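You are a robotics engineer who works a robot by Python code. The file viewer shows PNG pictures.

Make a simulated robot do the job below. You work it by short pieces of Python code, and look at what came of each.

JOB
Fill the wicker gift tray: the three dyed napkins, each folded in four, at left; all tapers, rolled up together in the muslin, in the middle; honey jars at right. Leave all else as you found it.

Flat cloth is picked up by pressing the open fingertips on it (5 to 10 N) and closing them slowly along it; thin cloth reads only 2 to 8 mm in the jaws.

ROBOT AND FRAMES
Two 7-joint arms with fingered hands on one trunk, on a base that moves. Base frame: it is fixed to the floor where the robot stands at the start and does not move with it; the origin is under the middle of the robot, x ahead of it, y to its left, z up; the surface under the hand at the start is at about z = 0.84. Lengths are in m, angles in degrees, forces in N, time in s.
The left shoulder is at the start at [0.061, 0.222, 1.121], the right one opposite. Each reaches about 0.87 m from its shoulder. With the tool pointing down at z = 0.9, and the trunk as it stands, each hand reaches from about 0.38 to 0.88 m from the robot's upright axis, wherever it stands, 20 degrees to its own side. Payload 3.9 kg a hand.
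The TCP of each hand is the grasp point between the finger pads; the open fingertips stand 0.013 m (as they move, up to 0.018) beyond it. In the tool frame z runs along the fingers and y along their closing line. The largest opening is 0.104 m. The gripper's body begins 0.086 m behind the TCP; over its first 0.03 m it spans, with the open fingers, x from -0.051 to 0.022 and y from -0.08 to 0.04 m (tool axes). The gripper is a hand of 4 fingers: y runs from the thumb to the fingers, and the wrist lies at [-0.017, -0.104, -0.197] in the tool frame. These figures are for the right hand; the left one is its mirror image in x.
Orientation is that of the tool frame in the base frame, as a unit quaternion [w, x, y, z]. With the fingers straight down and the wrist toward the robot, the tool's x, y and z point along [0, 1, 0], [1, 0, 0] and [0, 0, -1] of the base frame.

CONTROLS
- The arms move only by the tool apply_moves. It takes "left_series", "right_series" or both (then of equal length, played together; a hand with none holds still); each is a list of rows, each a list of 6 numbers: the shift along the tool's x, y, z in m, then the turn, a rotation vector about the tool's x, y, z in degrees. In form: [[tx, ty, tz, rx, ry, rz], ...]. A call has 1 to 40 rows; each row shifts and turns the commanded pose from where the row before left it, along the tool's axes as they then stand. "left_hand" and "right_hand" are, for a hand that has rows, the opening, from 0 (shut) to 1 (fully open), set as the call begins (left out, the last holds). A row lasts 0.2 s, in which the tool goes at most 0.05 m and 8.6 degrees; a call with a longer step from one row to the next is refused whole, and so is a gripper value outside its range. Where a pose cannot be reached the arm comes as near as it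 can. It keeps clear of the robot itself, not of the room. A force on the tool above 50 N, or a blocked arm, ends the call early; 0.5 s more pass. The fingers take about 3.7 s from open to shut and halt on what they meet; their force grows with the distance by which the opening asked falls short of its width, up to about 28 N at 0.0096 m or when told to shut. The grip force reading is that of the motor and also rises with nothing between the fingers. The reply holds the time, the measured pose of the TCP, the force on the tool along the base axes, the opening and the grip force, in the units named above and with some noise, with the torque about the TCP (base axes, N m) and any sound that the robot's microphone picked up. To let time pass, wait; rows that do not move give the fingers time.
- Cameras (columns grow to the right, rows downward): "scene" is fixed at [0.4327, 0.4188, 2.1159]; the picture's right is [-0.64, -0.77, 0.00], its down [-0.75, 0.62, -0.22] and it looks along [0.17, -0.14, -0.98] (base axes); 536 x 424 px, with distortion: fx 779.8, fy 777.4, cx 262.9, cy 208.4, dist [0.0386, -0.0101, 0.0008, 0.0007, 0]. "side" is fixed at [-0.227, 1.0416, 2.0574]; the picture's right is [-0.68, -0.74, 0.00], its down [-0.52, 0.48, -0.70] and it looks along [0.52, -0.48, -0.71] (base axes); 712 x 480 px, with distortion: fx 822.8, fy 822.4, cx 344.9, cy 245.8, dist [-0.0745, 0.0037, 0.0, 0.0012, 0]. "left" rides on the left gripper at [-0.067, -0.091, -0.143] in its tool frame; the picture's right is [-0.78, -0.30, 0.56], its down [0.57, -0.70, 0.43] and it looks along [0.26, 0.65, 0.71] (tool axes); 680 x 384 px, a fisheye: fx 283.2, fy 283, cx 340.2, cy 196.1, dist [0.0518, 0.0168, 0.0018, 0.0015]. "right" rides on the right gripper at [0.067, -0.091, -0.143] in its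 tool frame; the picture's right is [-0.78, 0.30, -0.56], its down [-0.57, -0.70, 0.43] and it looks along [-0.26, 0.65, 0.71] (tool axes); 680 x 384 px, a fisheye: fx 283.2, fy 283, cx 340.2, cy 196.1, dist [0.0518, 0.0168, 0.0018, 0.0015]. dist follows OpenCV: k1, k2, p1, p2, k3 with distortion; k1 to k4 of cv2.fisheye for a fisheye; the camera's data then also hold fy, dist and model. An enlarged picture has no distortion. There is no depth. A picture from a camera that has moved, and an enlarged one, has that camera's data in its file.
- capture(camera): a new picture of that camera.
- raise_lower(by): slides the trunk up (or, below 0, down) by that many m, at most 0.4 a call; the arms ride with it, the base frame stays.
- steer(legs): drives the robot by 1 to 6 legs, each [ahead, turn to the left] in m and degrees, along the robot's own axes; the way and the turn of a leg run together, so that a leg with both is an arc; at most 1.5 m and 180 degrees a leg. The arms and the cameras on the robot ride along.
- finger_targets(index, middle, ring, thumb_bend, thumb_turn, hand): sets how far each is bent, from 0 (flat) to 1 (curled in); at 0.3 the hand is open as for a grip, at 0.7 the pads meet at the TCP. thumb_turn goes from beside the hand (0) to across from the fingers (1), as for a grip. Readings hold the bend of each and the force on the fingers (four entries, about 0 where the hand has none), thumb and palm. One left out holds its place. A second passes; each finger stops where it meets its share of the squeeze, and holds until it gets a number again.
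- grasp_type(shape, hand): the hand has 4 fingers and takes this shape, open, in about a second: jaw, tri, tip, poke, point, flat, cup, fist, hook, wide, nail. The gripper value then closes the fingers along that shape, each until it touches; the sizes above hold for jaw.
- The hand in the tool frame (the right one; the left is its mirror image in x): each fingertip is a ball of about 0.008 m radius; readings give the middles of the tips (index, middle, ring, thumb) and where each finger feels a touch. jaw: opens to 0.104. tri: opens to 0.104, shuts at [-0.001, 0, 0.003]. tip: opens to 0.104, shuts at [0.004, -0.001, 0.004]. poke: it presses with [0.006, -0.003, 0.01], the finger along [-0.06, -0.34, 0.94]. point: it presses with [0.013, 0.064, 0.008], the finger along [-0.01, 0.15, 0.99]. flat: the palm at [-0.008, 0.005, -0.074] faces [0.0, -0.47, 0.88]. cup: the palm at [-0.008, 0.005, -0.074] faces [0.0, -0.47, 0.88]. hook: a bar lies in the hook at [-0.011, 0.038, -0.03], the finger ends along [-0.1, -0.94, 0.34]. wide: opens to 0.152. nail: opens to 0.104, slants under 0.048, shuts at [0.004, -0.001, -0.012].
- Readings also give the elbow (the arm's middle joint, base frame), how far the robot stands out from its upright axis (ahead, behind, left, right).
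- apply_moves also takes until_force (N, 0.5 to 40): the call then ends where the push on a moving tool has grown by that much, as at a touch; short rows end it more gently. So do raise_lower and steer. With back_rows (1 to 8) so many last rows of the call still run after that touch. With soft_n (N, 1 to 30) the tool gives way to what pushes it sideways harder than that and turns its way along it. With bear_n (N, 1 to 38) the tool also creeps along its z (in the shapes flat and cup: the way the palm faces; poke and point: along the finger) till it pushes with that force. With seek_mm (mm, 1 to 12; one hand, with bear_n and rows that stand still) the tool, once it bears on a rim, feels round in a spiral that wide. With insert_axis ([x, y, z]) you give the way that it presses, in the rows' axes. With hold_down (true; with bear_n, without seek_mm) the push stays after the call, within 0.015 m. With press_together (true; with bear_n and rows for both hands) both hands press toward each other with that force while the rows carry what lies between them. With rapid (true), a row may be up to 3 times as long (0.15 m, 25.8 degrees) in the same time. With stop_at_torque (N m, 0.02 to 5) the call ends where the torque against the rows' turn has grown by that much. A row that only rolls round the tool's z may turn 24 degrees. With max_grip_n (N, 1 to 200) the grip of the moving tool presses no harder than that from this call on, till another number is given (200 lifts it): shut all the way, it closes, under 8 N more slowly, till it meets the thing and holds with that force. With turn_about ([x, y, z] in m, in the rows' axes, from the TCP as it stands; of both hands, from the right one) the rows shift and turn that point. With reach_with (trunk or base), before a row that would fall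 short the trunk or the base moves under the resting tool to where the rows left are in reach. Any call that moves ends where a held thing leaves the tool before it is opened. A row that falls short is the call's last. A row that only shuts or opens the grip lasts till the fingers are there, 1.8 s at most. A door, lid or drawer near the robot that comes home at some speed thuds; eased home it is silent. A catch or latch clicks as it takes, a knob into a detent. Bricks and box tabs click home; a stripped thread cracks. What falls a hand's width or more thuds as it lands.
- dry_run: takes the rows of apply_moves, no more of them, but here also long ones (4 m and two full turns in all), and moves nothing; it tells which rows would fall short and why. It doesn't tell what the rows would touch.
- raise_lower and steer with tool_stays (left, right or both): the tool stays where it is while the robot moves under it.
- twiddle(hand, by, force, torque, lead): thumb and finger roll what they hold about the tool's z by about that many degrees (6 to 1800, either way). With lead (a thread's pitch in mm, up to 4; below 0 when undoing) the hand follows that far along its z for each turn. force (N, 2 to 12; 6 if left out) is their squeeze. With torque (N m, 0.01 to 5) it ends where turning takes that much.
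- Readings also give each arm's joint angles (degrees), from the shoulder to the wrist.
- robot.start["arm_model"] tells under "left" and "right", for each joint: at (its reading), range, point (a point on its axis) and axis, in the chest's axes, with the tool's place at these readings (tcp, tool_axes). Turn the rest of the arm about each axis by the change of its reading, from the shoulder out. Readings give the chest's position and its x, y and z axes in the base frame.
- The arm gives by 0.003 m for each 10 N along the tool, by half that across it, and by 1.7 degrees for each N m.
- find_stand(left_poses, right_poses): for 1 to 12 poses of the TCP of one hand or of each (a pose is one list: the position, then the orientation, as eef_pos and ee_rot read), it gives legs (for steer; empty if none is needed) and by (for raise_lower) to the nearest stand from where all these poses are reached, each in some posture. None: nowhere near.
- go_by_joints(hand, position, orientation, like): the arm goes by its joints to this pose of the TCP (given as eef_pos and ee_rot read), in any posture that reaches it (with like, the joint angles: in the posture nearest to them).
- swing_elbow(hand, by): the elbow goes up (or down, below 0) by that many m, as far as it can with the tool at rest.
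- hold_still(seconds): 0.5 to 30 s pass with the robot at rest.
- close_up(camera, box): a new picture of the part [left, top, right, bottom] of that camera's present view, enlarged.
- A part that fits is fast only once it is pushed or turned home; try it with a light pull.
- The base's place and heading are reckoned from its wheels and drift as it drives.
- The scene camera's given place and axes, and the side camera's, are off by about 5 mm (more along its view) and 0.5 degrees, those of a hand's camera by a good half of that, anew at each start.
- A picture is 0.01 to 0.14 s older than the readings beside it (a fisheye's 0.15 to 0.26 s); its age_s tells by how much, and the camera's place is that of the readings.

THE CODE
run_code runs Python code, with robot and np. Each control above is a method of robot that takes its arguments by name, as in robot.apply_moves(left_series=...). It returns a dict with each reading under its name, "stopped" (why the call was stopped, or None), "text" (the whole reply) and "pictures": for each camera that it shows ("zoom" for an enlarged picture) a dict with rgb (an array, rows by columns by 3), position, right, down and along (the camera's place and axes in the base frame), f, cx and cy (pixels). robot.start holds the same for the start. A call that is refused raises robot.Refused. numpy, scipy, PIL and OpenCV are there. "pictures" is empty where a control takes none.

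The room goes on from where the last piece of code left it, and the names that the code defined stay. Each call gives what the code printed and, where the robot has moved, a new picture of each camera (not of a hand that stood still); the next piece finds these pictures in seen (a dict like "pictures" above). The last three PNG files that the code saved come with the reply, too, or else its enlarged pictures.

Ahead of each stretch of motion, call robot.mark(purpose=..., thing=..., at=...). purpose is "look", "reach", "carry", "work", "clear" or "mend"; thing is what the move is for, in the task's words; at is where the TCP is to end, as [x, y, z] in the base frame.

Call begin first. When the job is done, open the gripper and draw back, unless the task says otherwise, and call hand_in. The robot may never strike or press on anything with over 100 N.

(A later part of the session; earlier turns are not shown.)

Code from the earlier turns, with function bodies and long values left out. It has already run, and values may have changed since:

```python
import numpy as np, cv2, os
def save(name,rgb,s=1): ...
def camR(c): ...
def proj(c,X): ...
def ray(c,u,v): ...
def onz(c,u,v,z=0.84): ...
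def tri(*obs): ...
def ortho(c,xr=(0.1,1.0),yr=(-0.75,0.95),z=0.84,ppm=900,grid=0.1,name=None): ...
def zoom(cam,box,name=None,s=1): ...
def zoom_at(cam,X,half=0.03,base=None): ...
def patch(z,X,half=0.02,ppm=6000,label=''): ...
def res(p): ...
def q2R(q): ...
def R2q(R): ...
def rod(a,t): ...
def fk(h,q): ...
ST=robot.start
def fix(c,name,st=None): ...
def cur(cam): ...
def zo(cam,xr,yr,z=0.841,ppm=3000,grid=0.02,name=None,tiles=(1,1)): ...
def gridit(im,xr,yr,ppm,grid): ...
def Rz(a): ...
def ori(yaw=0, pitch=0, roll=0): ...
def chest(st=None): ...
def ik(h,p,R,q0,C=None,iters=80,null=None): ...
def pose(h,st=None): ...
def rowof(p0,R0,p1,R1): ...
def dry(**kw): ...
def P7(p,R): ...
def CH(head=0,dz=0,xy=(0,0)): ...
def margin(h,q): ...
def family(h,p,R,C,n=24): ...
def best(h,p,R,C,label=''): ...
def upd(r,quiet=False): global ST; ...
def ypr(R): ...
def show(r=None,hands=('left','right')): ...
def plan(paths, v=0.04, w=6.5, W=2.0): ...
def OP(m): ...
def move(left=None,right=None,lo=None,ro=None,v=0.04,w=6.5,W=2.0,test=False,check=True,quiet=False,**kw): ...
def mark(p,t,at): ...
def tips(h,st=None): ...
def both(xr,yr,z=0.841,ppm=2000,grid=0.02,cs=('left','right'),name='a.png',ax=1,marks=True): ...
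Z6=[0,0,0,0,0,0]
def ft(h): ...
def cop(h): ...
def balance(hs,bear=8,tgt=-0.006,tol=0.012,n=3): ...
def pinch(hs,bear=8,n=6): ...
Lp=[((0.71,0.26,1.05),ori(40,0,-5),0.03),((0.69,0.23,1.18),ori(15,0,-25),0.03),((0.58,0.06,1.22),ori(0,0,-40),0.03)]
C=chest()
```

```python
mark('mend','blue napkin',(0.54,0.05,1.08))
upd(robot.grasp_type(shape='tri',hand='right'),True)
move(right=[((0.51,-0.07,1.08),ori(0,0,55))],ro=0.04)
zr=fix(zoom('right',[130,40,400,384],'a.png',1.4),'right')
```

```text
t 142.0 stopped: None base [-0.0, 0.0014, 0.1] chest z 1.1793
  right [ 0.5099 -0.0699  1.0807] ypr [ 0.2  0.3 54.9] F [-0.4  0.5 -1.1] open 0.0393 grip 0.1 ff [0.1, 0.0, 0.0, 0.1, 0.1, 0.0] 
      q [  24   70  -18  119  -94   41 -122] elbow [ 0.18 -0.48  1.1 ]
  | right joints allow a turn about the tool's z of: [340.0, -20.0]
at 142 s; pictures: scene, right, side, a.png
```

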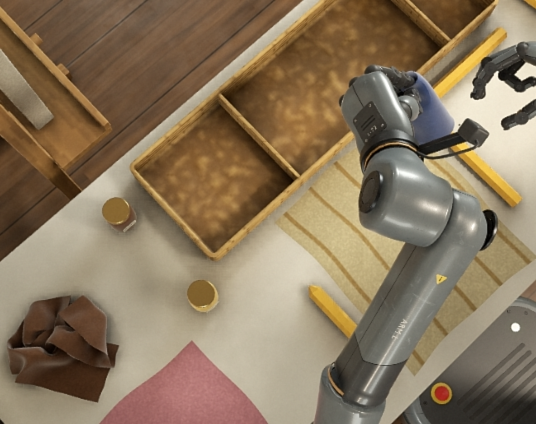

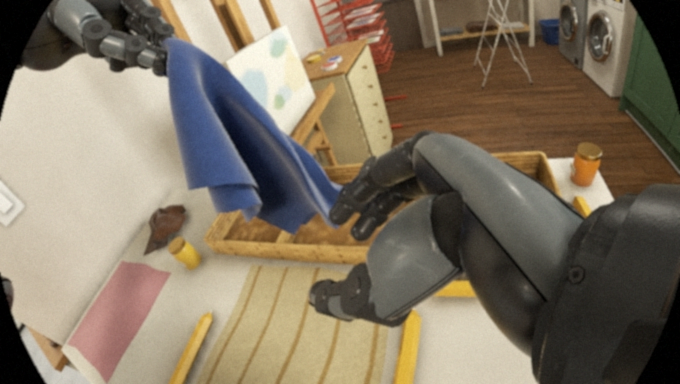

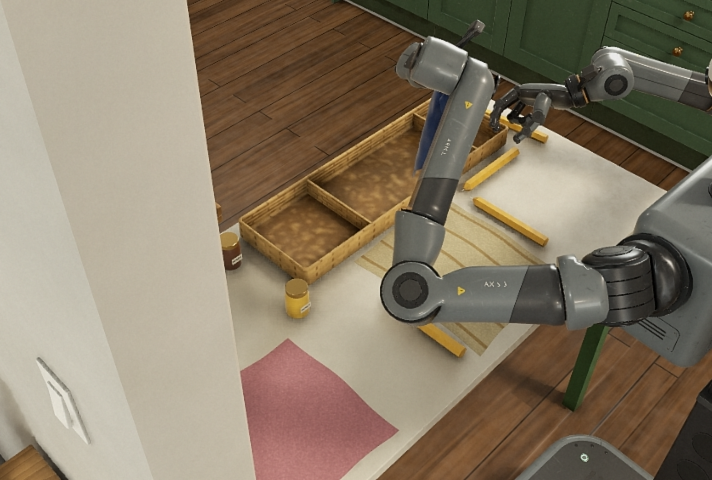

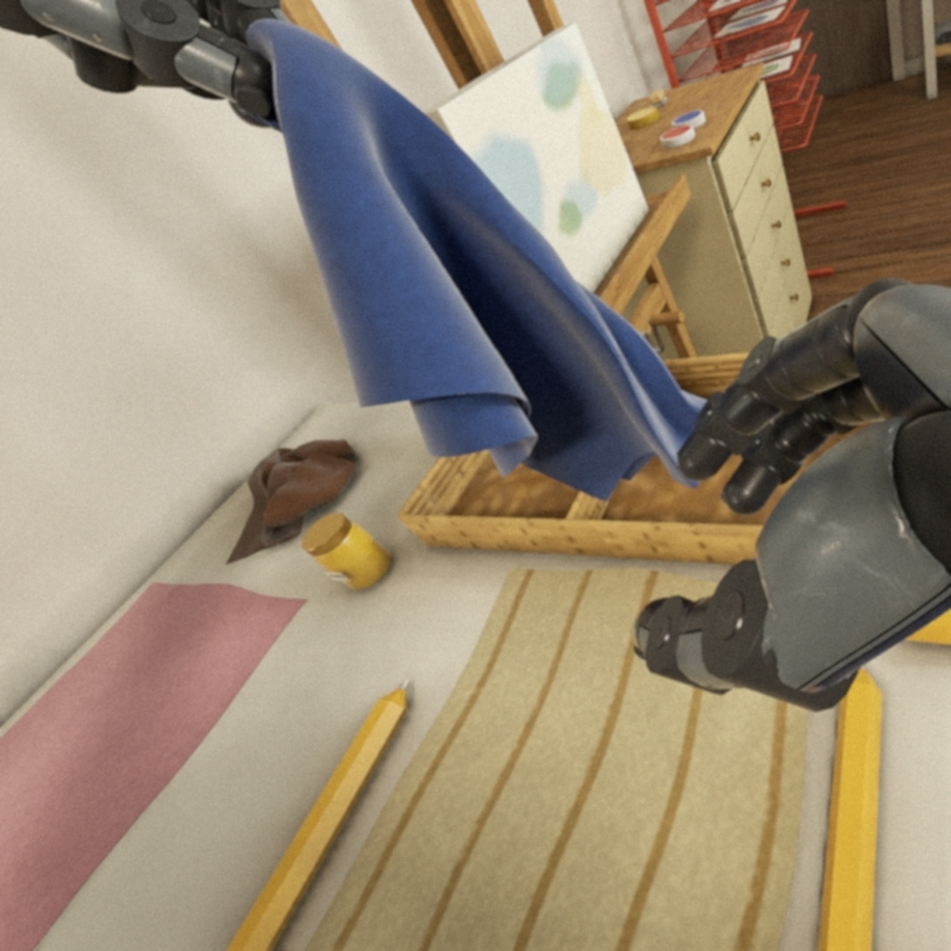

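```python
zr=fix(zoom('right',[170,140,310,250],'a.png',1.4),'right')
zl=fix(zoom('left',[295,280,425,384],'b.png',1.4),'left')
zd=fix(zoom('side',[400,80,470,190],'c.png',1.5),'side')
```

```text
at 142 s; pictures: a.png, b.png, c.png
```

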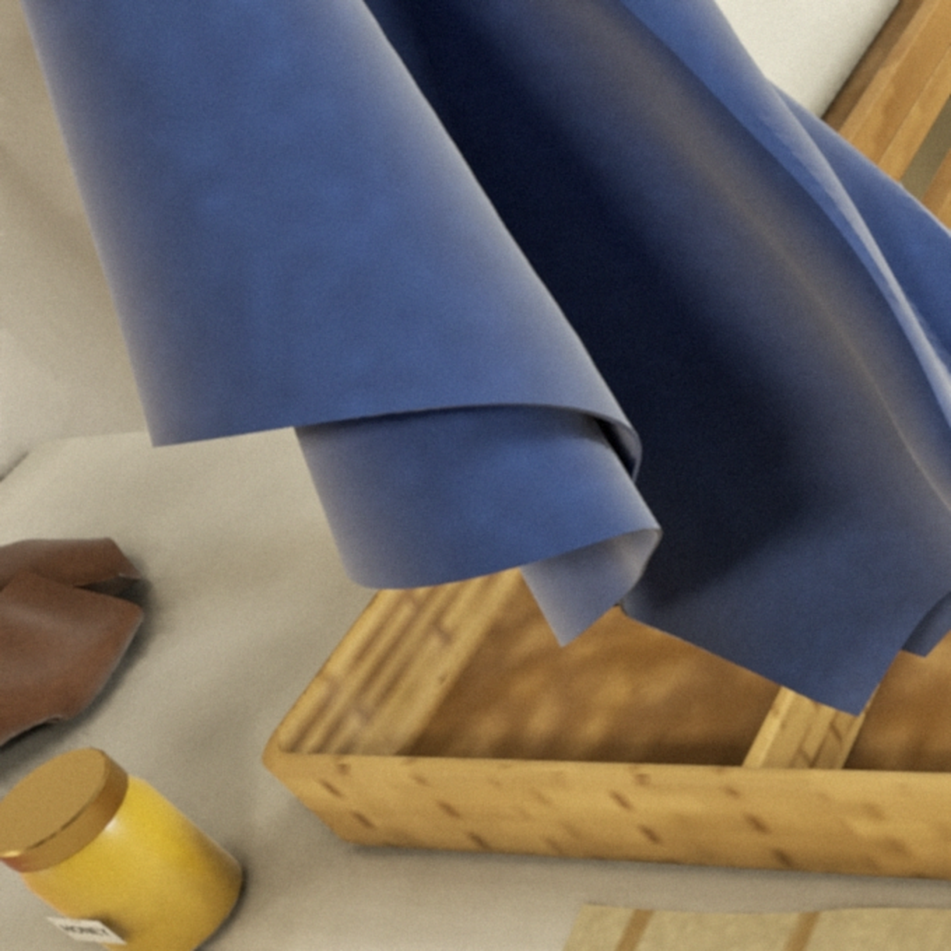

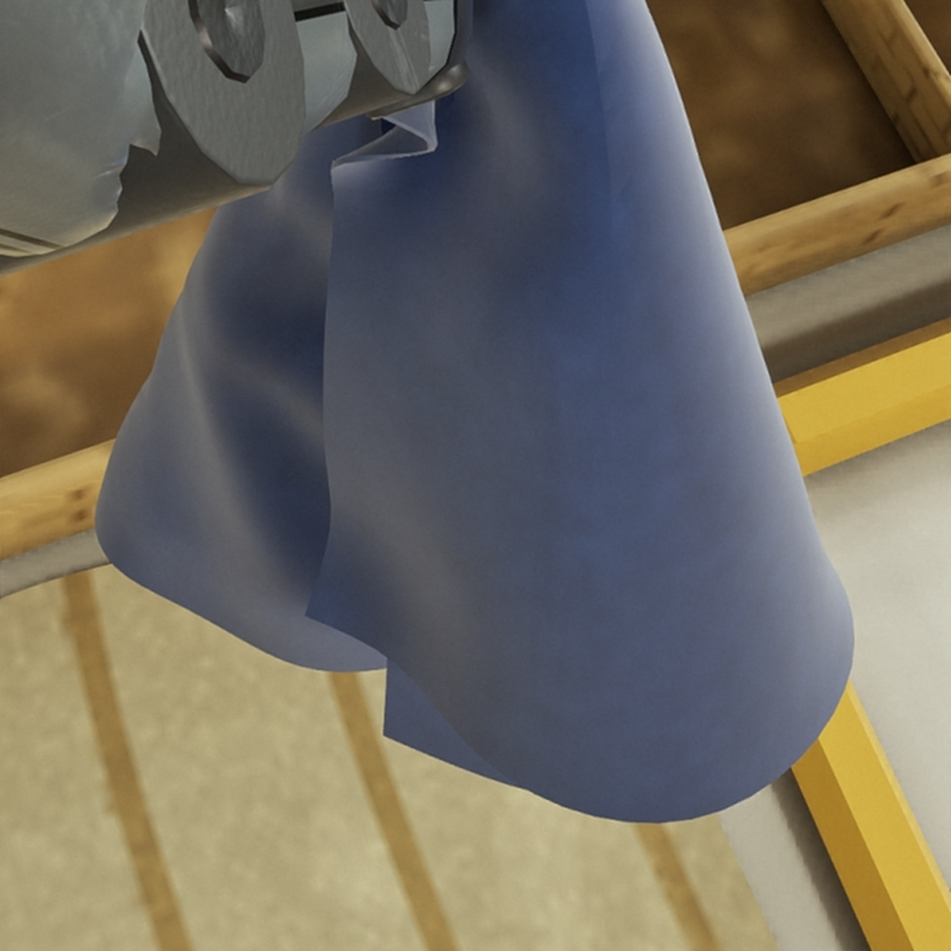

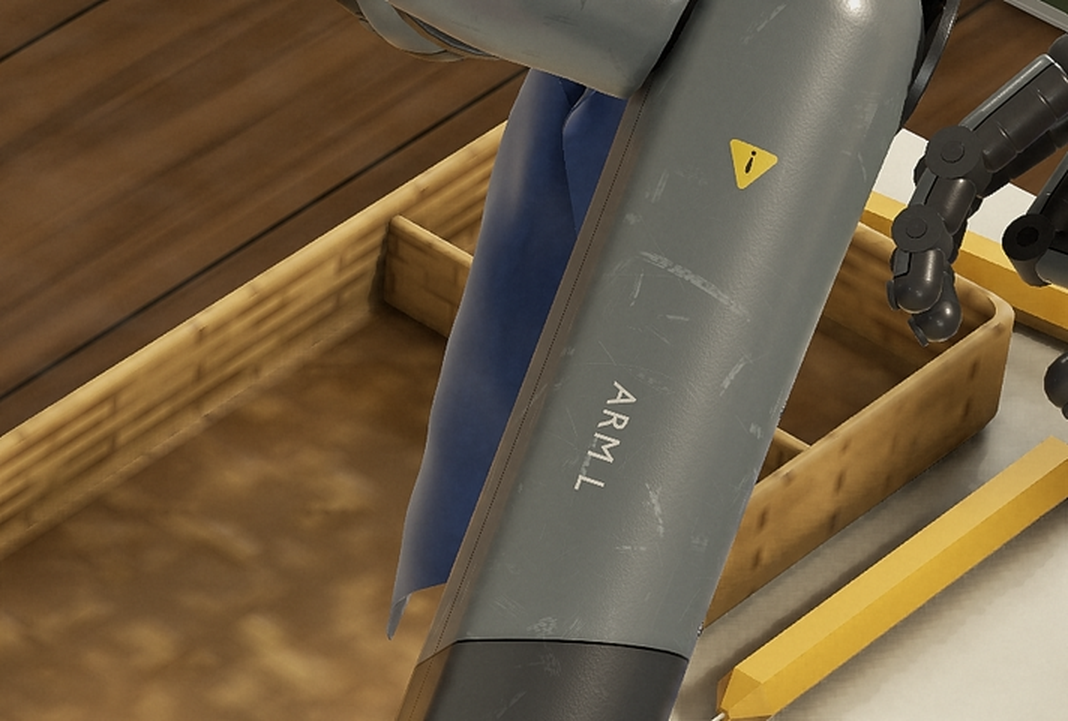

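```python
s=1.4
print('outer',*tri((zr,152/s,445/s),(zl,305/s,615/s)))
print('bottom',*tri((zr,858/s,714/s),(zl,384/s,736/s)))
print('side bottom', *tri((zr,925/s,657/s),(zd,390/1.5,640/1.5)), *tri((zr,858/s,714/s),(zd,390/1.5,640/1.5)))
for nm,uv in [('innercorner',(563,647)),('innerL',(360,585)),('innerR',(660,530)),('outerR',(640,440)),('innertop',(295,428))]:
    d=ray(zr,uv[0]/s,uv[1]/s); print(nm,[np.round(zr['position']+d*t,3) for t in(0.24,0.27,0.30)])
print(zr['position'],zl['position'])
```

```text
outer [0.5361 0.0712 1.1184] [0.0052, 0.0052]
bottom [0.5569 0.0377 1.0058] [0.0172, 0.0172]
side bottom [0.6243 0.0613 0.9592] [0.0005, 0.0005] [0.6111 0.0701 0.9652] [0.0062, 0.0062]
innercorner [array([0.526, 0.019, 1.083]), array([0.54 , 0.039, 1.066]), array([0.553, 0.06 , 1.049])]
innerL [array([0.52 , 0.036, 1.102]), array([0.533, 0.059, 1.087]), array([0.545, 0.082, 1.073])]
innerR [array([0.544, 0.01 , 1.087]), array([0.559, 0.03 , 1.071]), array([0.575, 0.049, 1.054])]
outerR [array([0.551, 0.012, 1.097]), array([0.568, 0.032, 1.082]), array([0.584, 0.052, 1.067])]
innertop [array([0.53 , 0.041, 1.12 ]), array([0.544, 0.064, 1.108]), array([0.558, 0.088, 1.096])]
[ 0.4197 -0.1486  1.2178] [0.4914 0.102  1.372 ]
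at 142 s; pictures: none, as the robot has not moved
```

```python
zr0=zr
move(right=[((0.555,-0.035,1.085),ori(0,0,60))],v=0.025)
c=cur('right'); uv=proj(c,(0.548,0.04,1.08))[0]; print(uv)
zr=fix(zoom('right',[int(uv[0]-80),int(uv[1]-65),int(uv[0]+80),int(uv[1]+65)],'a.png',1.4),'right')
```

```text
t 143.3 stopped: None base [-0.0, 0.0014, 0.1] chest z 1.1793
  right [ 0.5551 -0.0348  1.0849] ypr [-0.3 -0.1 60. ] F [-0.2  0.6 -1.4] open 0.0393 grip 0.1 ff [0.1, 0.1, 0.1, 0.0, 0.0, 0.1] 
      q [  33   60  -25  110  -98   40 -121] elbow [ 0.22 -0.45  1.08]
  | right joints allow a turn about the tool's z of: [360.0, -20.0]
[254.906  258.5858]
at 143 s; pictures: scene, right, side, a.png
```

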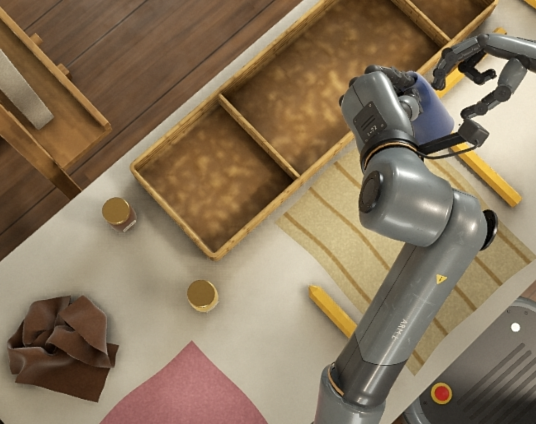

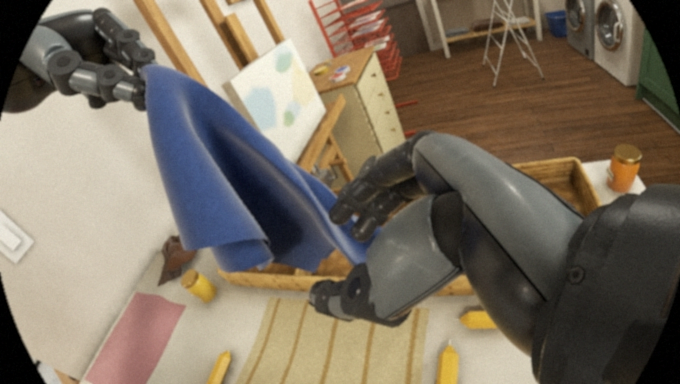

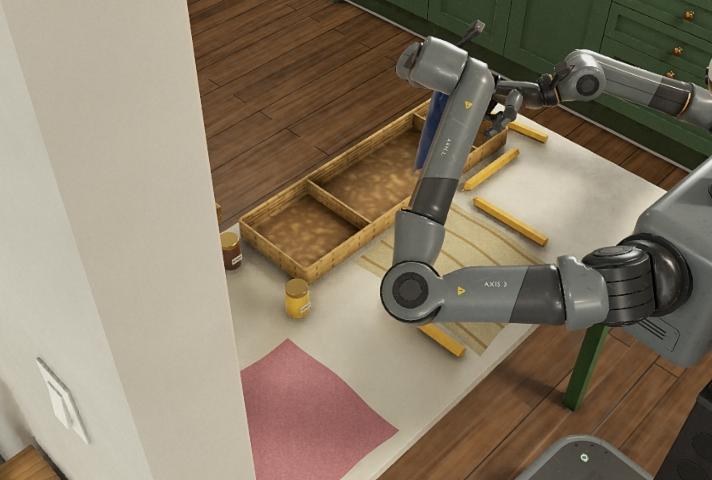

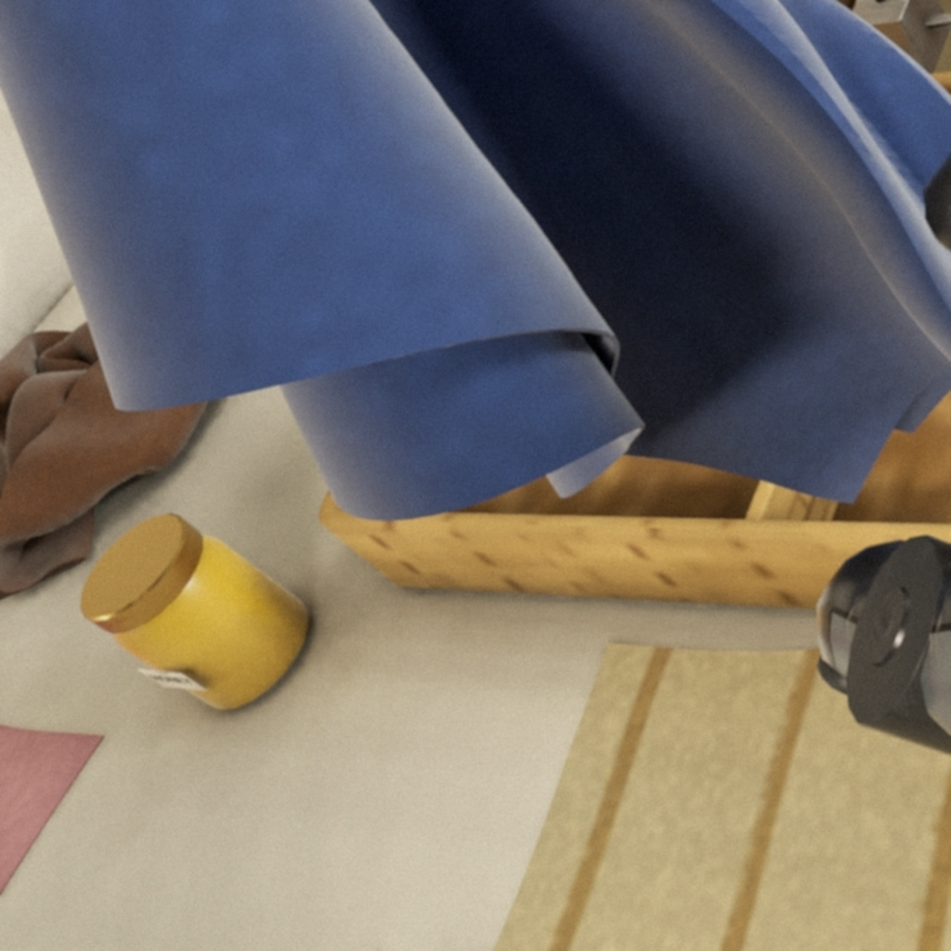

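```python
for nm,a,b in [('outer',(152,445),(117,409)),('innercorner',(563,647),(563,497)),('innerR',(660,530),(643,427)),('innerL',(365,586),(355,516)),('outerR',(640,440),(618,345)),('bottom1',(858,714),(853,502)),('bottom2',(925,657),(912,431))]:
    print(nm,*tri((zr0,a[0]/s,a[1]/s),(zr,b[0]/s,b[1]/s)))
```

```text
outer [0.5162 0.0434 1.1315] [0.0008, 0.0008]
innercorner [0.56   0.0721 1.0403] [0.0008, 0.0008]
innerR [0.5474 0.015  1.0838] [0.0009, 0.0009]
innerL [0.5227 0.0402 1.0988] [0.0004, 0.0004]
outerR [0.5503 0.0108 1.0987] [0.0008, 0.0008]
bottom1 [0.6137 0.0789 0.9515] [0.0005, 0.0005]
bottom2 [0.648  0.085  0.9308] [0.0005, 0.0005]
at 143 s; pictures: none, as the robot has not moved
```

```python
print('muslin',*tri((zr0,590/s,905/s),(zr,610/s,643/s)))
print(onz(zr0,590/s,905/s,0.841),onz(zr,610/s,643/s,0.841),onz(zr,104/s,736/s,0.841))
for a in [(117,409),(563,497),(355,516),(853,502),(912,431)]:
    for b in [(305,615),(384,736)]:
        print(a,b,*tri((zr,a[0]/s,a[1]/s),(zl,b[0]/s,b[1]/s)))
    print(a,'side',*tri((zr,a[0]/s,a[1]/s),(zd,390/1.5,640/1.5)))
zoom('scene',[380,50,470,160],'a.png',1.5)
```

```text
muslin [0.6262 0.2618 0.818 ] [0.0018, 0.0018]
[0.6139 0.2358 0.841 ] [0.6171 0.2418 0.841 ] [0.5539 0.4714 0.841 ]
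(117, 409) (305, 615) [0.533  0.0712 1.1198] [0.0079, 0.0079]
(117, 409) (384, 736) [0.5244 0.0646 1.1221] [0.0015, 0.0015]
(117, 409) side [0.5461 0.1581 1.0718] [0.0079, 0.0079]
(563, 497) (305, 615) [0.5541 0.0606 1.0515] [0.0, 0.0]
(563, 497) (384, 736) [0.5418 0.0523 1.0595] [0.0076, 0.0076]
(563, 497) side [0.5799 0.1089 1.011 ] [0.0028, 0.0028]
(355, 516) (305, 615) [0.5403 0.0663 1.0817] [0.008, 0.008]
(355, 516) (384, 736) [0.5301 0.059  1.0862] [0.0007, 0.0007]
(355, 516) side [0.5587 0.1325 1.0372] [0.0035, 0.0035]
(853, 502) (305, 615) [0.5768 0.0484 0.9946] [0.0121, 0.0121]
(853, 502) (384, 736) [0.5596 0.0386 1.0112] [0.0202, 0.0202]
(853, 502) side [0.6112 0.0704 0.9668] [0.0052, 0.0052]
(912, 431) (305, 615) [0.5843 0.0432 0.9961] [0.0212, 0.0212]
(912, 431) (384, 736) [0.5657 0.0333 1.0148] [0.0286, 0.0286]
(912, 431) side [0.6255 0.062  0.961 ] [0.0026, 0.0026]
at 143 s; pictures: a.png
```

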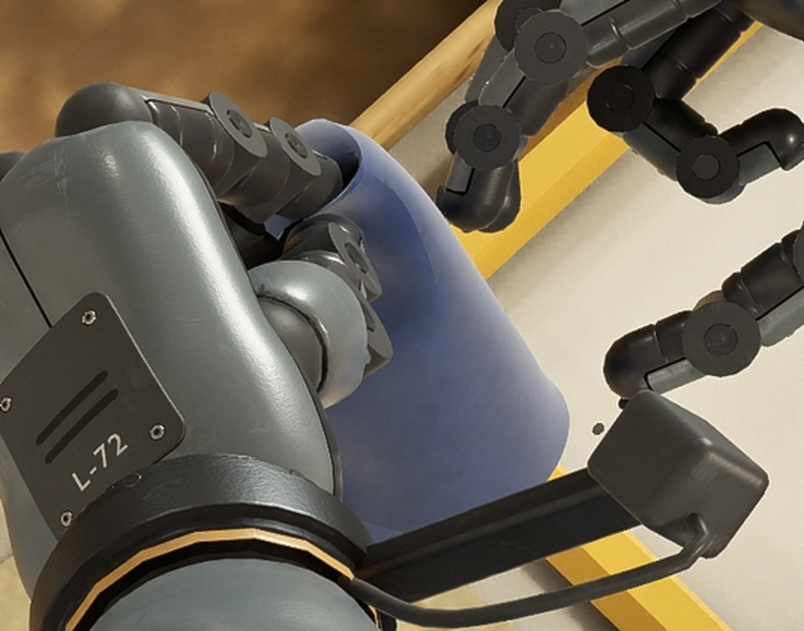

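```python
def pair(c,yaw,sep,toe=0,roll=0,pitch=0):
    c=np.array(c,float); d=Rz(yaw)@np.array([0,1.,0])
    return {'left':(c+d*sep/2,ori(yaw-toe,pitch,-roll)),'right':(c-d*sep/2,ori(yaw+toe,pitch,roll))}
def stand_test(pr,C,label):
    for h in pr:
        f=family(h,*pr[h],C,n=10)
        print(label,h,'none' if not f else 'm %.0f %s elb %s'%(f[0][0],np.round(f[0][1]).astype(int),np.round(f[0][2][3],2)))
for hd in(-35,-50):
    stand_test(pair((0.44,-0.25,0.855),-85,0.11,8,8),CH(hd,0.18),f'R2 hd{hd}')
for xy,hd,dz in[((0.09,0.03),15,0.1),((0.10,0.10),12,0.1),((0.12,0.05),15,0.15)]:
    stand_test(pair((0.805,0.265,1.0),2.5,0.11,8,8),CH(hd,dz,xy),f'tray far {xy}{hd}')
    stand_test(pair((0.78,0.265,0.875),2.5,0.11,8,8),CH(hd,dz,xy),f'tray low {xy}{hd}')
    stand_test(pair((0.41,0.43,0.855),0,0.11,8,8),CH(hd,dz,xy),f'L2 {xy}{hd}')
```

```text
R2 hd-35 left m 43 [ 18  20 -25  91  51 -69 -28] elb [0.33 0.14 1.05]
R2 hd-35 right m 16 [  64   24  -87   93 -148   92  -46] elb [ 0.13 -0.42  1.19]
R2 hd-50 left m 40 [  2  19  -5 103  46 -75 -31] elb [0.31 0.12 1.03]
R2 hd-50 right m 27 [  82    4 -102   77 -132   78  -45] elb [ 0.13 -0.37  1.25]
tray far (0.09, 0.03)15 left m 52 [ 63  30 -42  63  58 -63  17] elb [0.36 0.41 1.14]
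tray far (0.09, 0.03)15 right m 45 [  97   33 -101   53  -89   45 -127] elb [ 0.52 -0.12  1.28]
tray low (0.09, 0.03)15 left m 62 [ 67  39 -76  66  71 -37  29] elb [0.34 0.43 1.15]
tray low (0.09, 0.03)15 right m 50 [  80   28  -90   52 -112   43 -118] elb [ 0.52 -0.12  1.2 ]
L2 (0.09, 0.03)15 left m 21 [ -9  11  22 123  43 -91 -29] elb [0.06 0.32 0.94]
L2 (0.09, 0.03)15 right m 18 [  84   -5  -88   75 -137   81  -65] elb [0.45 0.03 1.17]
tray far (0.1, 0.1)12 left m 46 [ 57  27 -36  74  46 -69  26] elb [0.37 0.46 1.1 ]
tray far (0.1, 0.1)12 right m 45 [  91   42  -90   64 -100   48 -127] elb [ 0.52 -0.13  1.27]
tray low (0.1, 0.1)12 left m 62 [ 58  39 -67  77  54 -45  41] elb [0.35 0.5  1.12]
tray low (0.1, 0.1)12 right m 49 [  84   36  -98   64 -110   38 -115] elb [ 0.52 -0.11  1.22]
L2 (0.1, 0.1)12 left m 9 [-23  14  12 135  41 -82 -19] elb [0.01 0.38 0.95]
L2 (0.1, 0.1)12 right m 25 [  89    2  -93   91 -134   81  -57] elb [0.48 0.06 1.2 ]
tray far (0.12, 0.05)15 left m 57 [ 57  35 -49  75  56 -58  26] elb [0.36 0.45 1.17]
tray far (0.12, 0.05)15 right m 54 [  89   38  -93   64 -106   46 -116] elb [ 0.55 -0.13  1.3 ]
tray low (0.12, 0.05)15 left m 53 [ 46  30 -50  69  48 -47  24] elb [0.33 0.43 1.11]
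tray low (0.12, 0.05)15 right m 46 [  82   30 -101   59 -115   37 -105] elb [ 0.55 -0.11  1.25]
L2 (0.12, 0.05)15 left m 21 [-20  13  16 123  45 -80 -30] elb [0.04 0.33 1.  ]
L2 (0.12, 0.05)15 right m 16 [  73   -6  -89   77 -148   84  -64] elb [0.47 0.03 1.17]
at 143 s; pictures: none, as the robot has not moved
```

```python
upd(robot.raise_lower(by=0.10,tool_stays='right'))
c=cur('right'); zr0=fix(zoom('right',[150,20,400,260],'a.png',1.4),'right')
zd=fix(zoom('side',[390,40,490,170],'c.png',1.5),'side')
```

```text
t 145.4 stopped: None base [-0.0, 0.0014, 0.1] chest z 1.2783
  left [0.5809 0.0609 1.3199] ypr [  0.2  -0.2 -40.3] F [ 1.   2.6 -0.6] open 0.0 grip 28.5 ff [0.0, 0.0, 0.0, 0.0, 0.1, 0.0] 
      q [ 57  54 -21 118  71 -78  78] elbow [0.3  0.41 1.24]
  right [ 0.5552 -0.0354  1.0843] ypr [-0.3 -0.1 60. ] F [-0.4  0.8 -1.5] open 0.0393 grip 0.1 ff [0.0, 0.0, 0.1, 0.0, 0.0, 0.0] 
      q [  24   55  -30  106  -99   31 -133] elbow [ 0.2  -0.44  1.13]
at 146 s; pictures: scene, left, side, a.png, c.png
```

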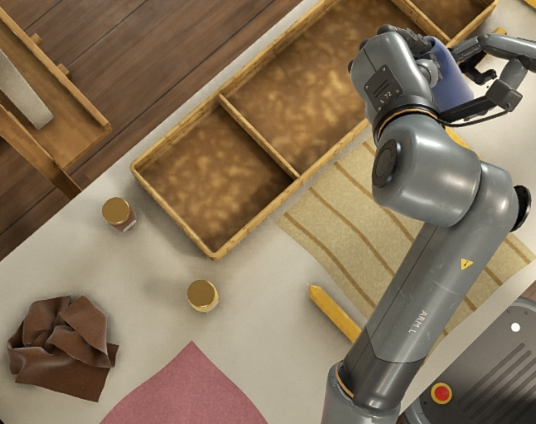

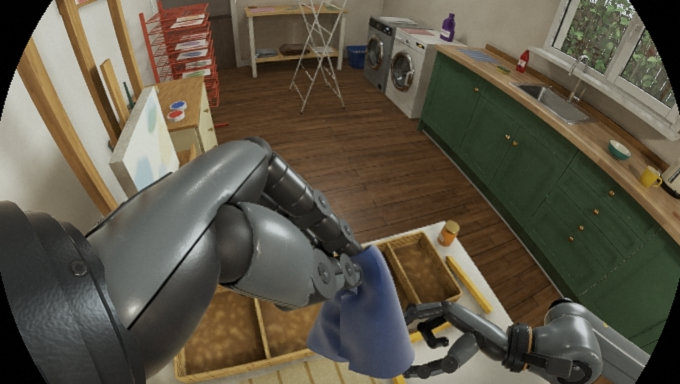

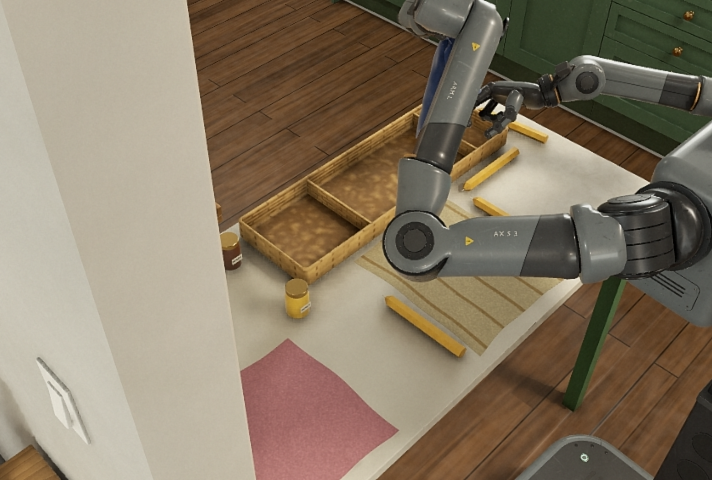

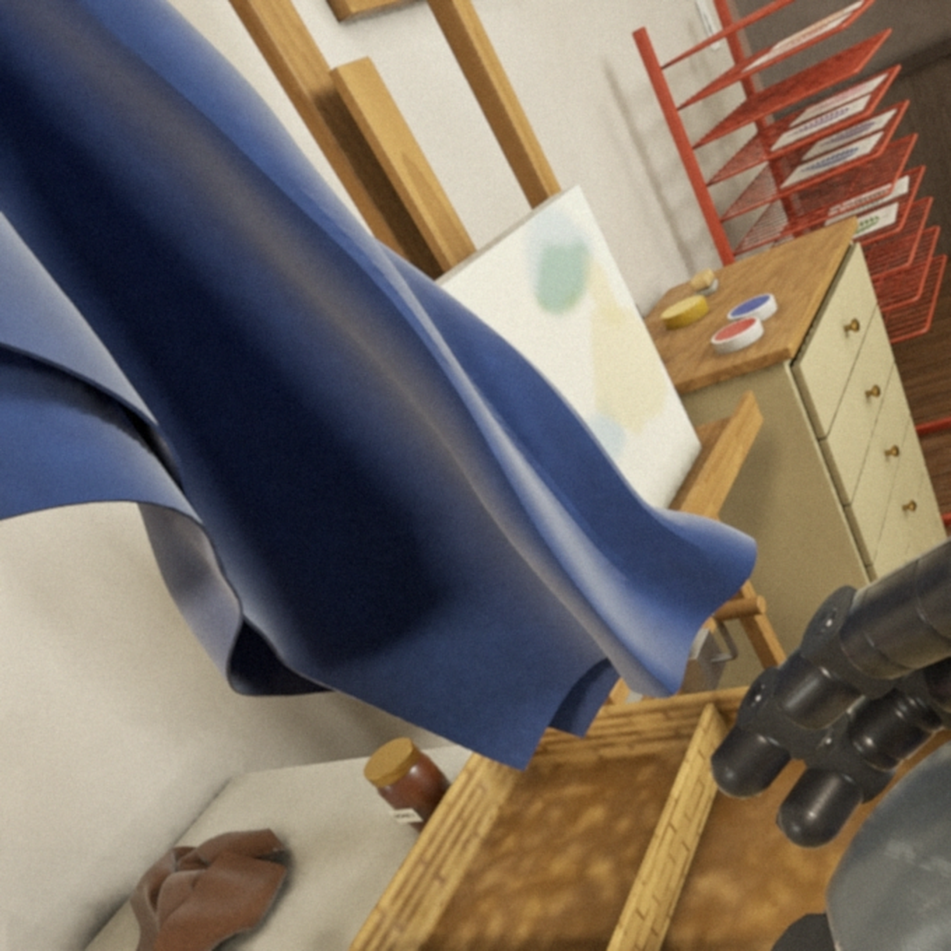

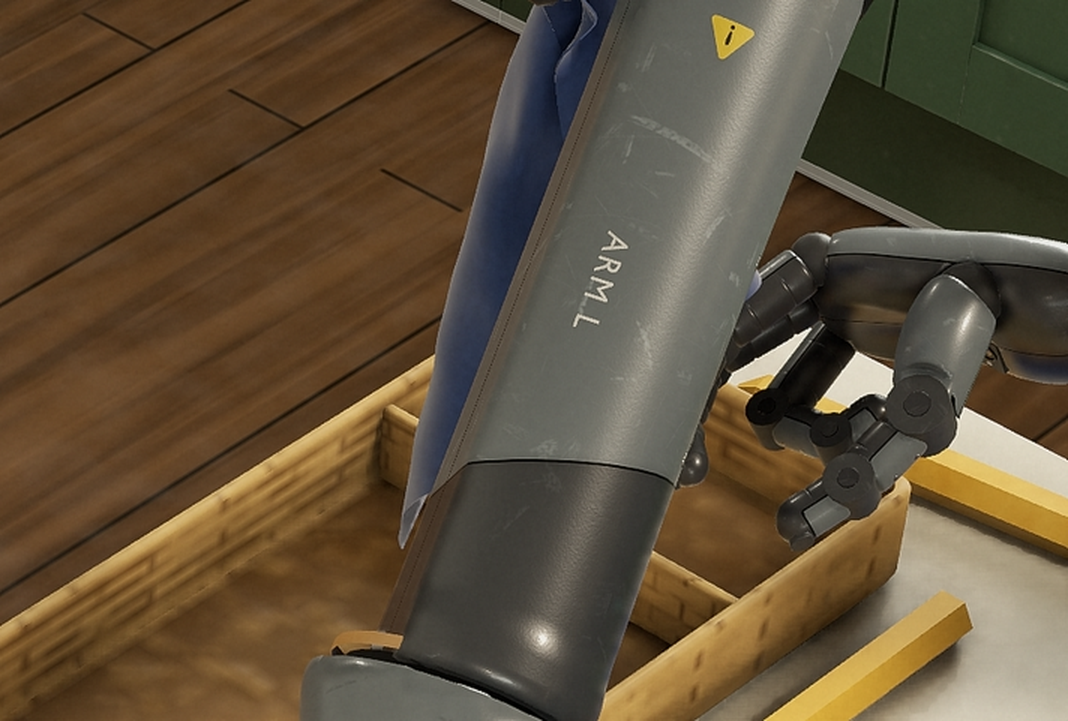

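```python
zs_=dict(zr); zs_['position']=zr['position']+np.array([0.0014,0.0005,0.0998])
for nm,a,b in [('bottom1',(853,502),(526,769)),('bottom2',(912,431),(585,736)),('lobe',(563,497),(232,690))]:
    print(nm,*tri((zs_,a[0]/s,a[1]/s),(zr0,b[0]/s,b[1]/s)))
sr=dict(seen['right']) if 'right' in seen else None
pl=pose('left')[0]
for nm,uv in [('front',(665,695)),('back',(755,545)),('valley',(700,625))]:
    d=ray(zr0,uv[0]/s,uv[1]/s); print(nm,[(np.round(zr0['position']+d*t,3),round(float(np.linalg.norm(zr0['position']+d*t-pl)),3)) for t in(0.22,0.25,0.28,0.31)])
zoom('scene',[400,0,536,130],'a.png',1.7); zoom('left',[370,280,480,384],'b.png')
```

```text
bottom1 [0.6053 0.0662 1.0689] [0.0001, 0.0001]
bottom2 [0.6364 0.0703 1.0516] [0.0004, 0.0004]
lobe [0.5555 0.0622 1.1505] [0.0004, 0.0004]
front [(array([ 0.602, -0.003,  1.096]), 0.234), (array([0.621, 0.014, 1.08 ]), 0.248), (array([0.64 , 0.031, 1.063]), 0.265), (array([0.659, 0.048, 1.047]), 0.284)]
back [(array([ 0.633, -0.027,  1.115]), 0.229), (array([ 0.657, -0.014,  1.102]), 0.243), (array([ 0.68 , -0.   ,  1.088]), 0.259), (array([0.703, 0.013, 1.075]), 0.278)]
valley [(array([ 0.617, -0.012,  1.105]), 0.23), (array([0.638, 0.003, 1.09 ]), 0.244), (array([0.659, 0.019, 1.075]), 0.26), (array([0.68 , 0.034, 1.061]), 0.279)]
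at 146 s; pictures: a.png, b.png
```

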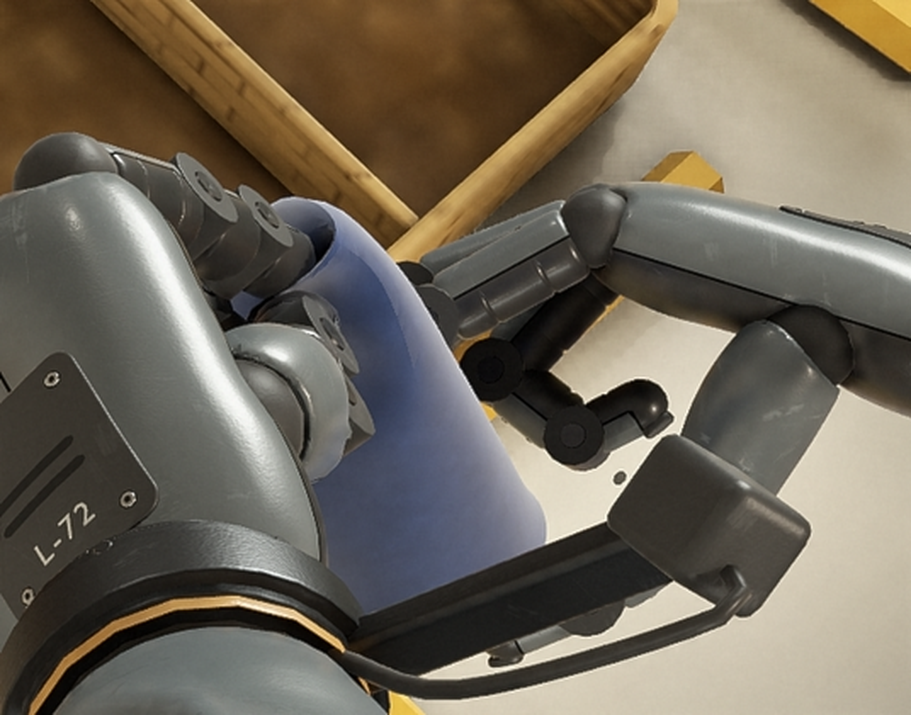

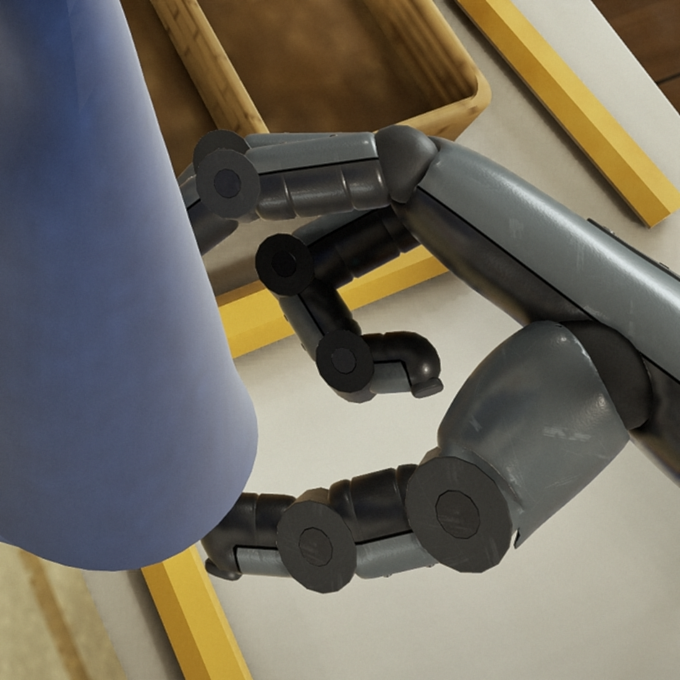

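```python
def line3(A,a0,a1,B,b0,b1,s=1.4):
    nA=np.cross(ray(A,a0[0]/s,a0[1]/s),ray(A,a1[0]/s,a1[1]/s)); nB=np.cross(ray(B,b0[0]/s,b0[1]/s),ray(B,b1[0]/s,b1[1]/s))
    d=np.cross(nA,nB); return d/np.linalg.norm(d)
e1=line3(zs_,(853,502),(750,478),zr0,(526,769),(400,715)); e2=line3(zs_,(853,502),(880,455),zr0,(526,769),(550,722))
e1*=np.sign(e1[2]); e2*=np.sign(e2[2]); n=np.cross(e1,e2); print(e1,e2,np.degrees(np.arccos(e1@e2)),n/np.linalg.norm(n))
print(*tri((zs_,900/s,398/s),(zr0,605/s,660/s)))
for rl in(100,115,130):
  for yw in(0,-20):
    print(rl,yw,end=' ');move(right=[((0.585,0.0,1.03),ori(yw,0,rl-20)),((0.603,0.063,1.045),ori(yw,0,rl)),((0.603,0.063,1.088),ori(yw,0,rl))],test=True)
```

```text
[-0.4161  0.0115  0.9093] [ 0.6213 -0.5775  0.5296] 77.50501959209869 [0.5441 0.8044 0.2388]
[0.6225 0.0395 1.0916] [0.0085, 0.0085]
100 0 10 rows; right hand would fall short: row 5, 6, 7, 8 (row 5: joint 7 at its end (1 is at the shoulder); short by 0.009 m and 3.0 degrees; another posture of the arm reaches the last pose; with reach_with the robot looks for a place from which the rows are in reach)
100 -20 11 rows; every row is in reach
115 0 12 rows; right hand would fall short: row 5, 6, 7, 8, 9, 10 (row 5: joint 7 at its end (1 is at the shoulder); short by 0.003 m and 2.0 degrees; another posture of the arm reaches the last pose; with reach_with the robot looks for a place from which the rows are in reach)
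115 -20 13 rows; right hand would fall short: row 7, 8, 9, 10, 11 (row 7: joint 7 at its end (1 is at the shoulder); short by 0.011 m and 6.0 degrees; another posture of the arm reaches the last pose; with reach_with the robot looks for a place from which the rows are in reach)
130 0 14 rows; right hand would fall short: row 6, 7, 8, 9, 10, 11, 12 (row 6: joint 7 at its end (1 is at the shoulder); short by 0.005 m and 4.0 degrees; another posture of the arm reaches the last pose; with reach_with the robot looks for a place from which the rows are in reach)
130 -20 15 rows; right hand would fall short: row 6, 7, 8, 9, 10, 11, 12, 13 (row 6: joint 7 at its end (1 is at the shoulder); short by 0.004 m and 4.0 degrees; another posture of the arm reaches the last pose; with reach_with the robot looks for a place from which the rows are in reach)
at 146 s; pictures: scene, side
```

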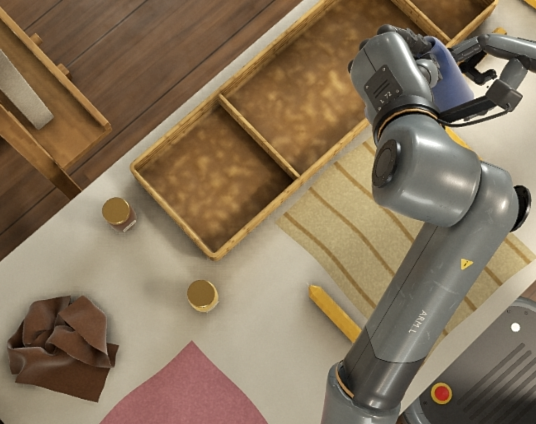

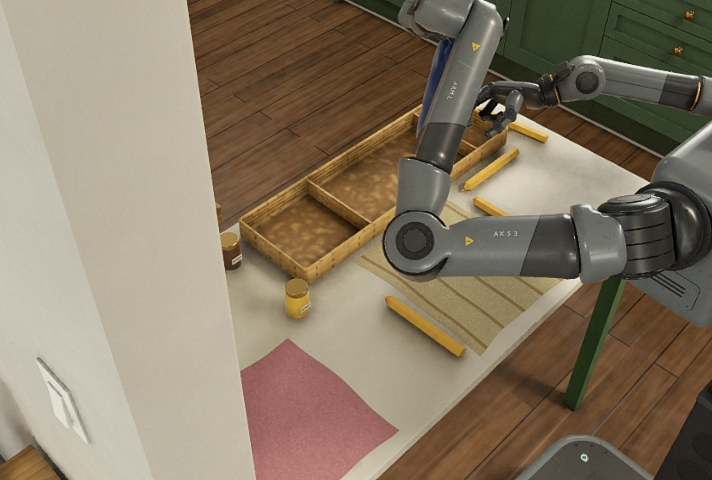

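```python
pl,Rl=pose('left'); b1=np.array([0.6053,0.0662,1.0689])
def turned(X,a,pn): return np.array(pn)+Rz(a)@(np.array(X)-pl)
for a,pn in[(75,(0.60,0.08,1.32)),(90,(0.60,0.08,1.32)),(105,(0.60,0.10,1.30))]:
    b=turned(b1,a,pn); yw=56+a-180
    o=ori(yw,0,75); ap=o[:,2]
    print(a,b,yw,end=' ')
    move(left=[((pl+np.array(pn))/2,Rz(a/2)@Rl),(pn,Rz(a)@Rl),(pn,Rz(a)@Rl)],right=[((0.52,-0.05,1.08),ori(yw/2,0,68)),(b-ap*0.09+[0,0,0.02],o),(b+[0,0,0.02],o)],test=True)
```

```text
75 [0.6012 0.1049 1.069 ] -49 16 rows; every row is in reach
90 [0.5947 0.1044 1.069 ] -34 19 rows; every row is in reach
105 [0.5886 0.1222 1.049 ] -19 21 rows; left hand would fall short: row 15, 16, 17, 18 (row 15: joint 6, 7 at its end (1 is at the shoulder); short by 0.001 m and 3.0 degrees; another posture of the arm reaches the last pose; with reach_with the robot looks for a place from which the rows are in reach)
at 146 s; pictures: scene, side
```

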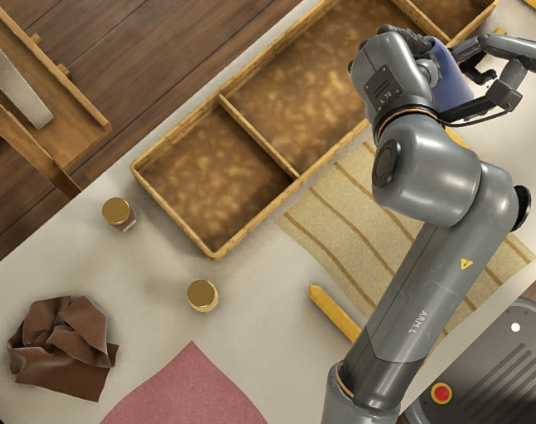

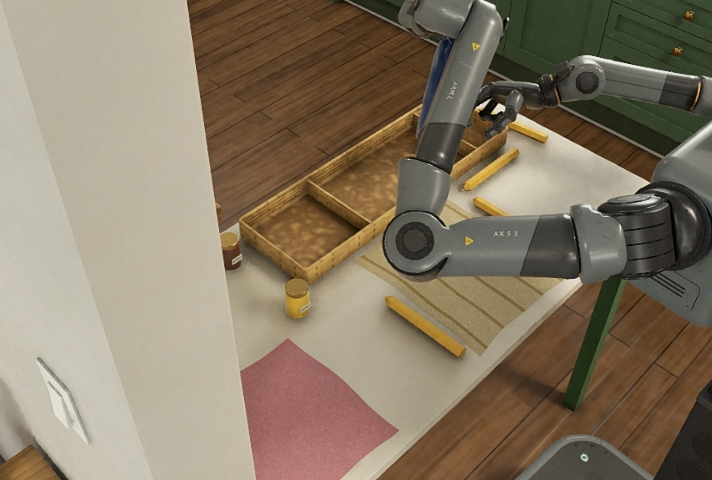

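```python
a,pn=90,(0.60,0.08,1.32); b=turned(b1,a,pn); yw=-34; o=ori(yw,0,75); ap=o[:,2]
mark('mend','blue napkin',b+[0,0,0.02])
move(left=[((pl+np.array(pn))/2,Rz(a/2)@Rl),(pn,Rz(a)@Rl)],right=[((0.535,-0.045,1.085),ori(yw/2,0,68)),(b-ap*0.08+[0,0,0.02],o)],ro=0.022,w=6)
upd(robot.hold_still(seconds=1.0),True)
def zoomX(cam,X,hw=70,name=None,sc=1.4):
    c=cur(cam); uv=proj(c,X)[0]; H,W=c['rgb'].shape[:2]
    z=fix(zoom(cam,[int(max(0,uv[0]-hw)),int(max(0,uv[1]-hw)),int(min(W,uv[0]+hw)),int(min(H,uv[1]+hw))]),cam)
    if name:
        im=cv2.resize(z['rgb'].astype(np.uint8),None,fx=sc,fy=sc,interpolation=cv2.INTER_CUBIC)
        u,v=proj(z,X)[0]*sc; cv2.drawMarker(im,(int(u),int(v)),(255,0,0),cv2.MARKER_CROSS,14,1); save(name,im)
    return z
zr0=zoomX('right',b,80,'a.png'); zd=zoomX('side',b,40,'b.png')
```

```text
t 153.4 stopped: None base [-0.0, 0.0014, 0.1] chest z 1.2796
  left [0.5993 0.0793 1.3202] ypr [ 90.2  -0.4 -40. ] F [ 1.2 -0.1  0.1] open 0.0 grip 27.7 ff [0.0, 0.0, 0.0, 0.1, 0.0, 0.0] 
      q [ 162   27 -138  106  116  -70  172] elbow [0.19 0.16 1.58]
  right [0.5511 0.0398 1.1109] ypr [-33.5  -0.1  74.9] F [-0.2  0.5 -1.1] open 0.0195 grip 0.2 ff [0.0, 0.0, 0.0, 0.1, 0.0, 0.0] 
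      q [  81   54 -110  123  -20  -69 -157] elbow [ 0.34 -0.38  1.3 ]
  | left joints allow a turn about the tool's z of: [140.0, -20.0]
  | right joints allow a turn about the tool's z of: [340.0, -80.0]
at 155 s; pictures: scene, right, left, side, a.png, b.png
```

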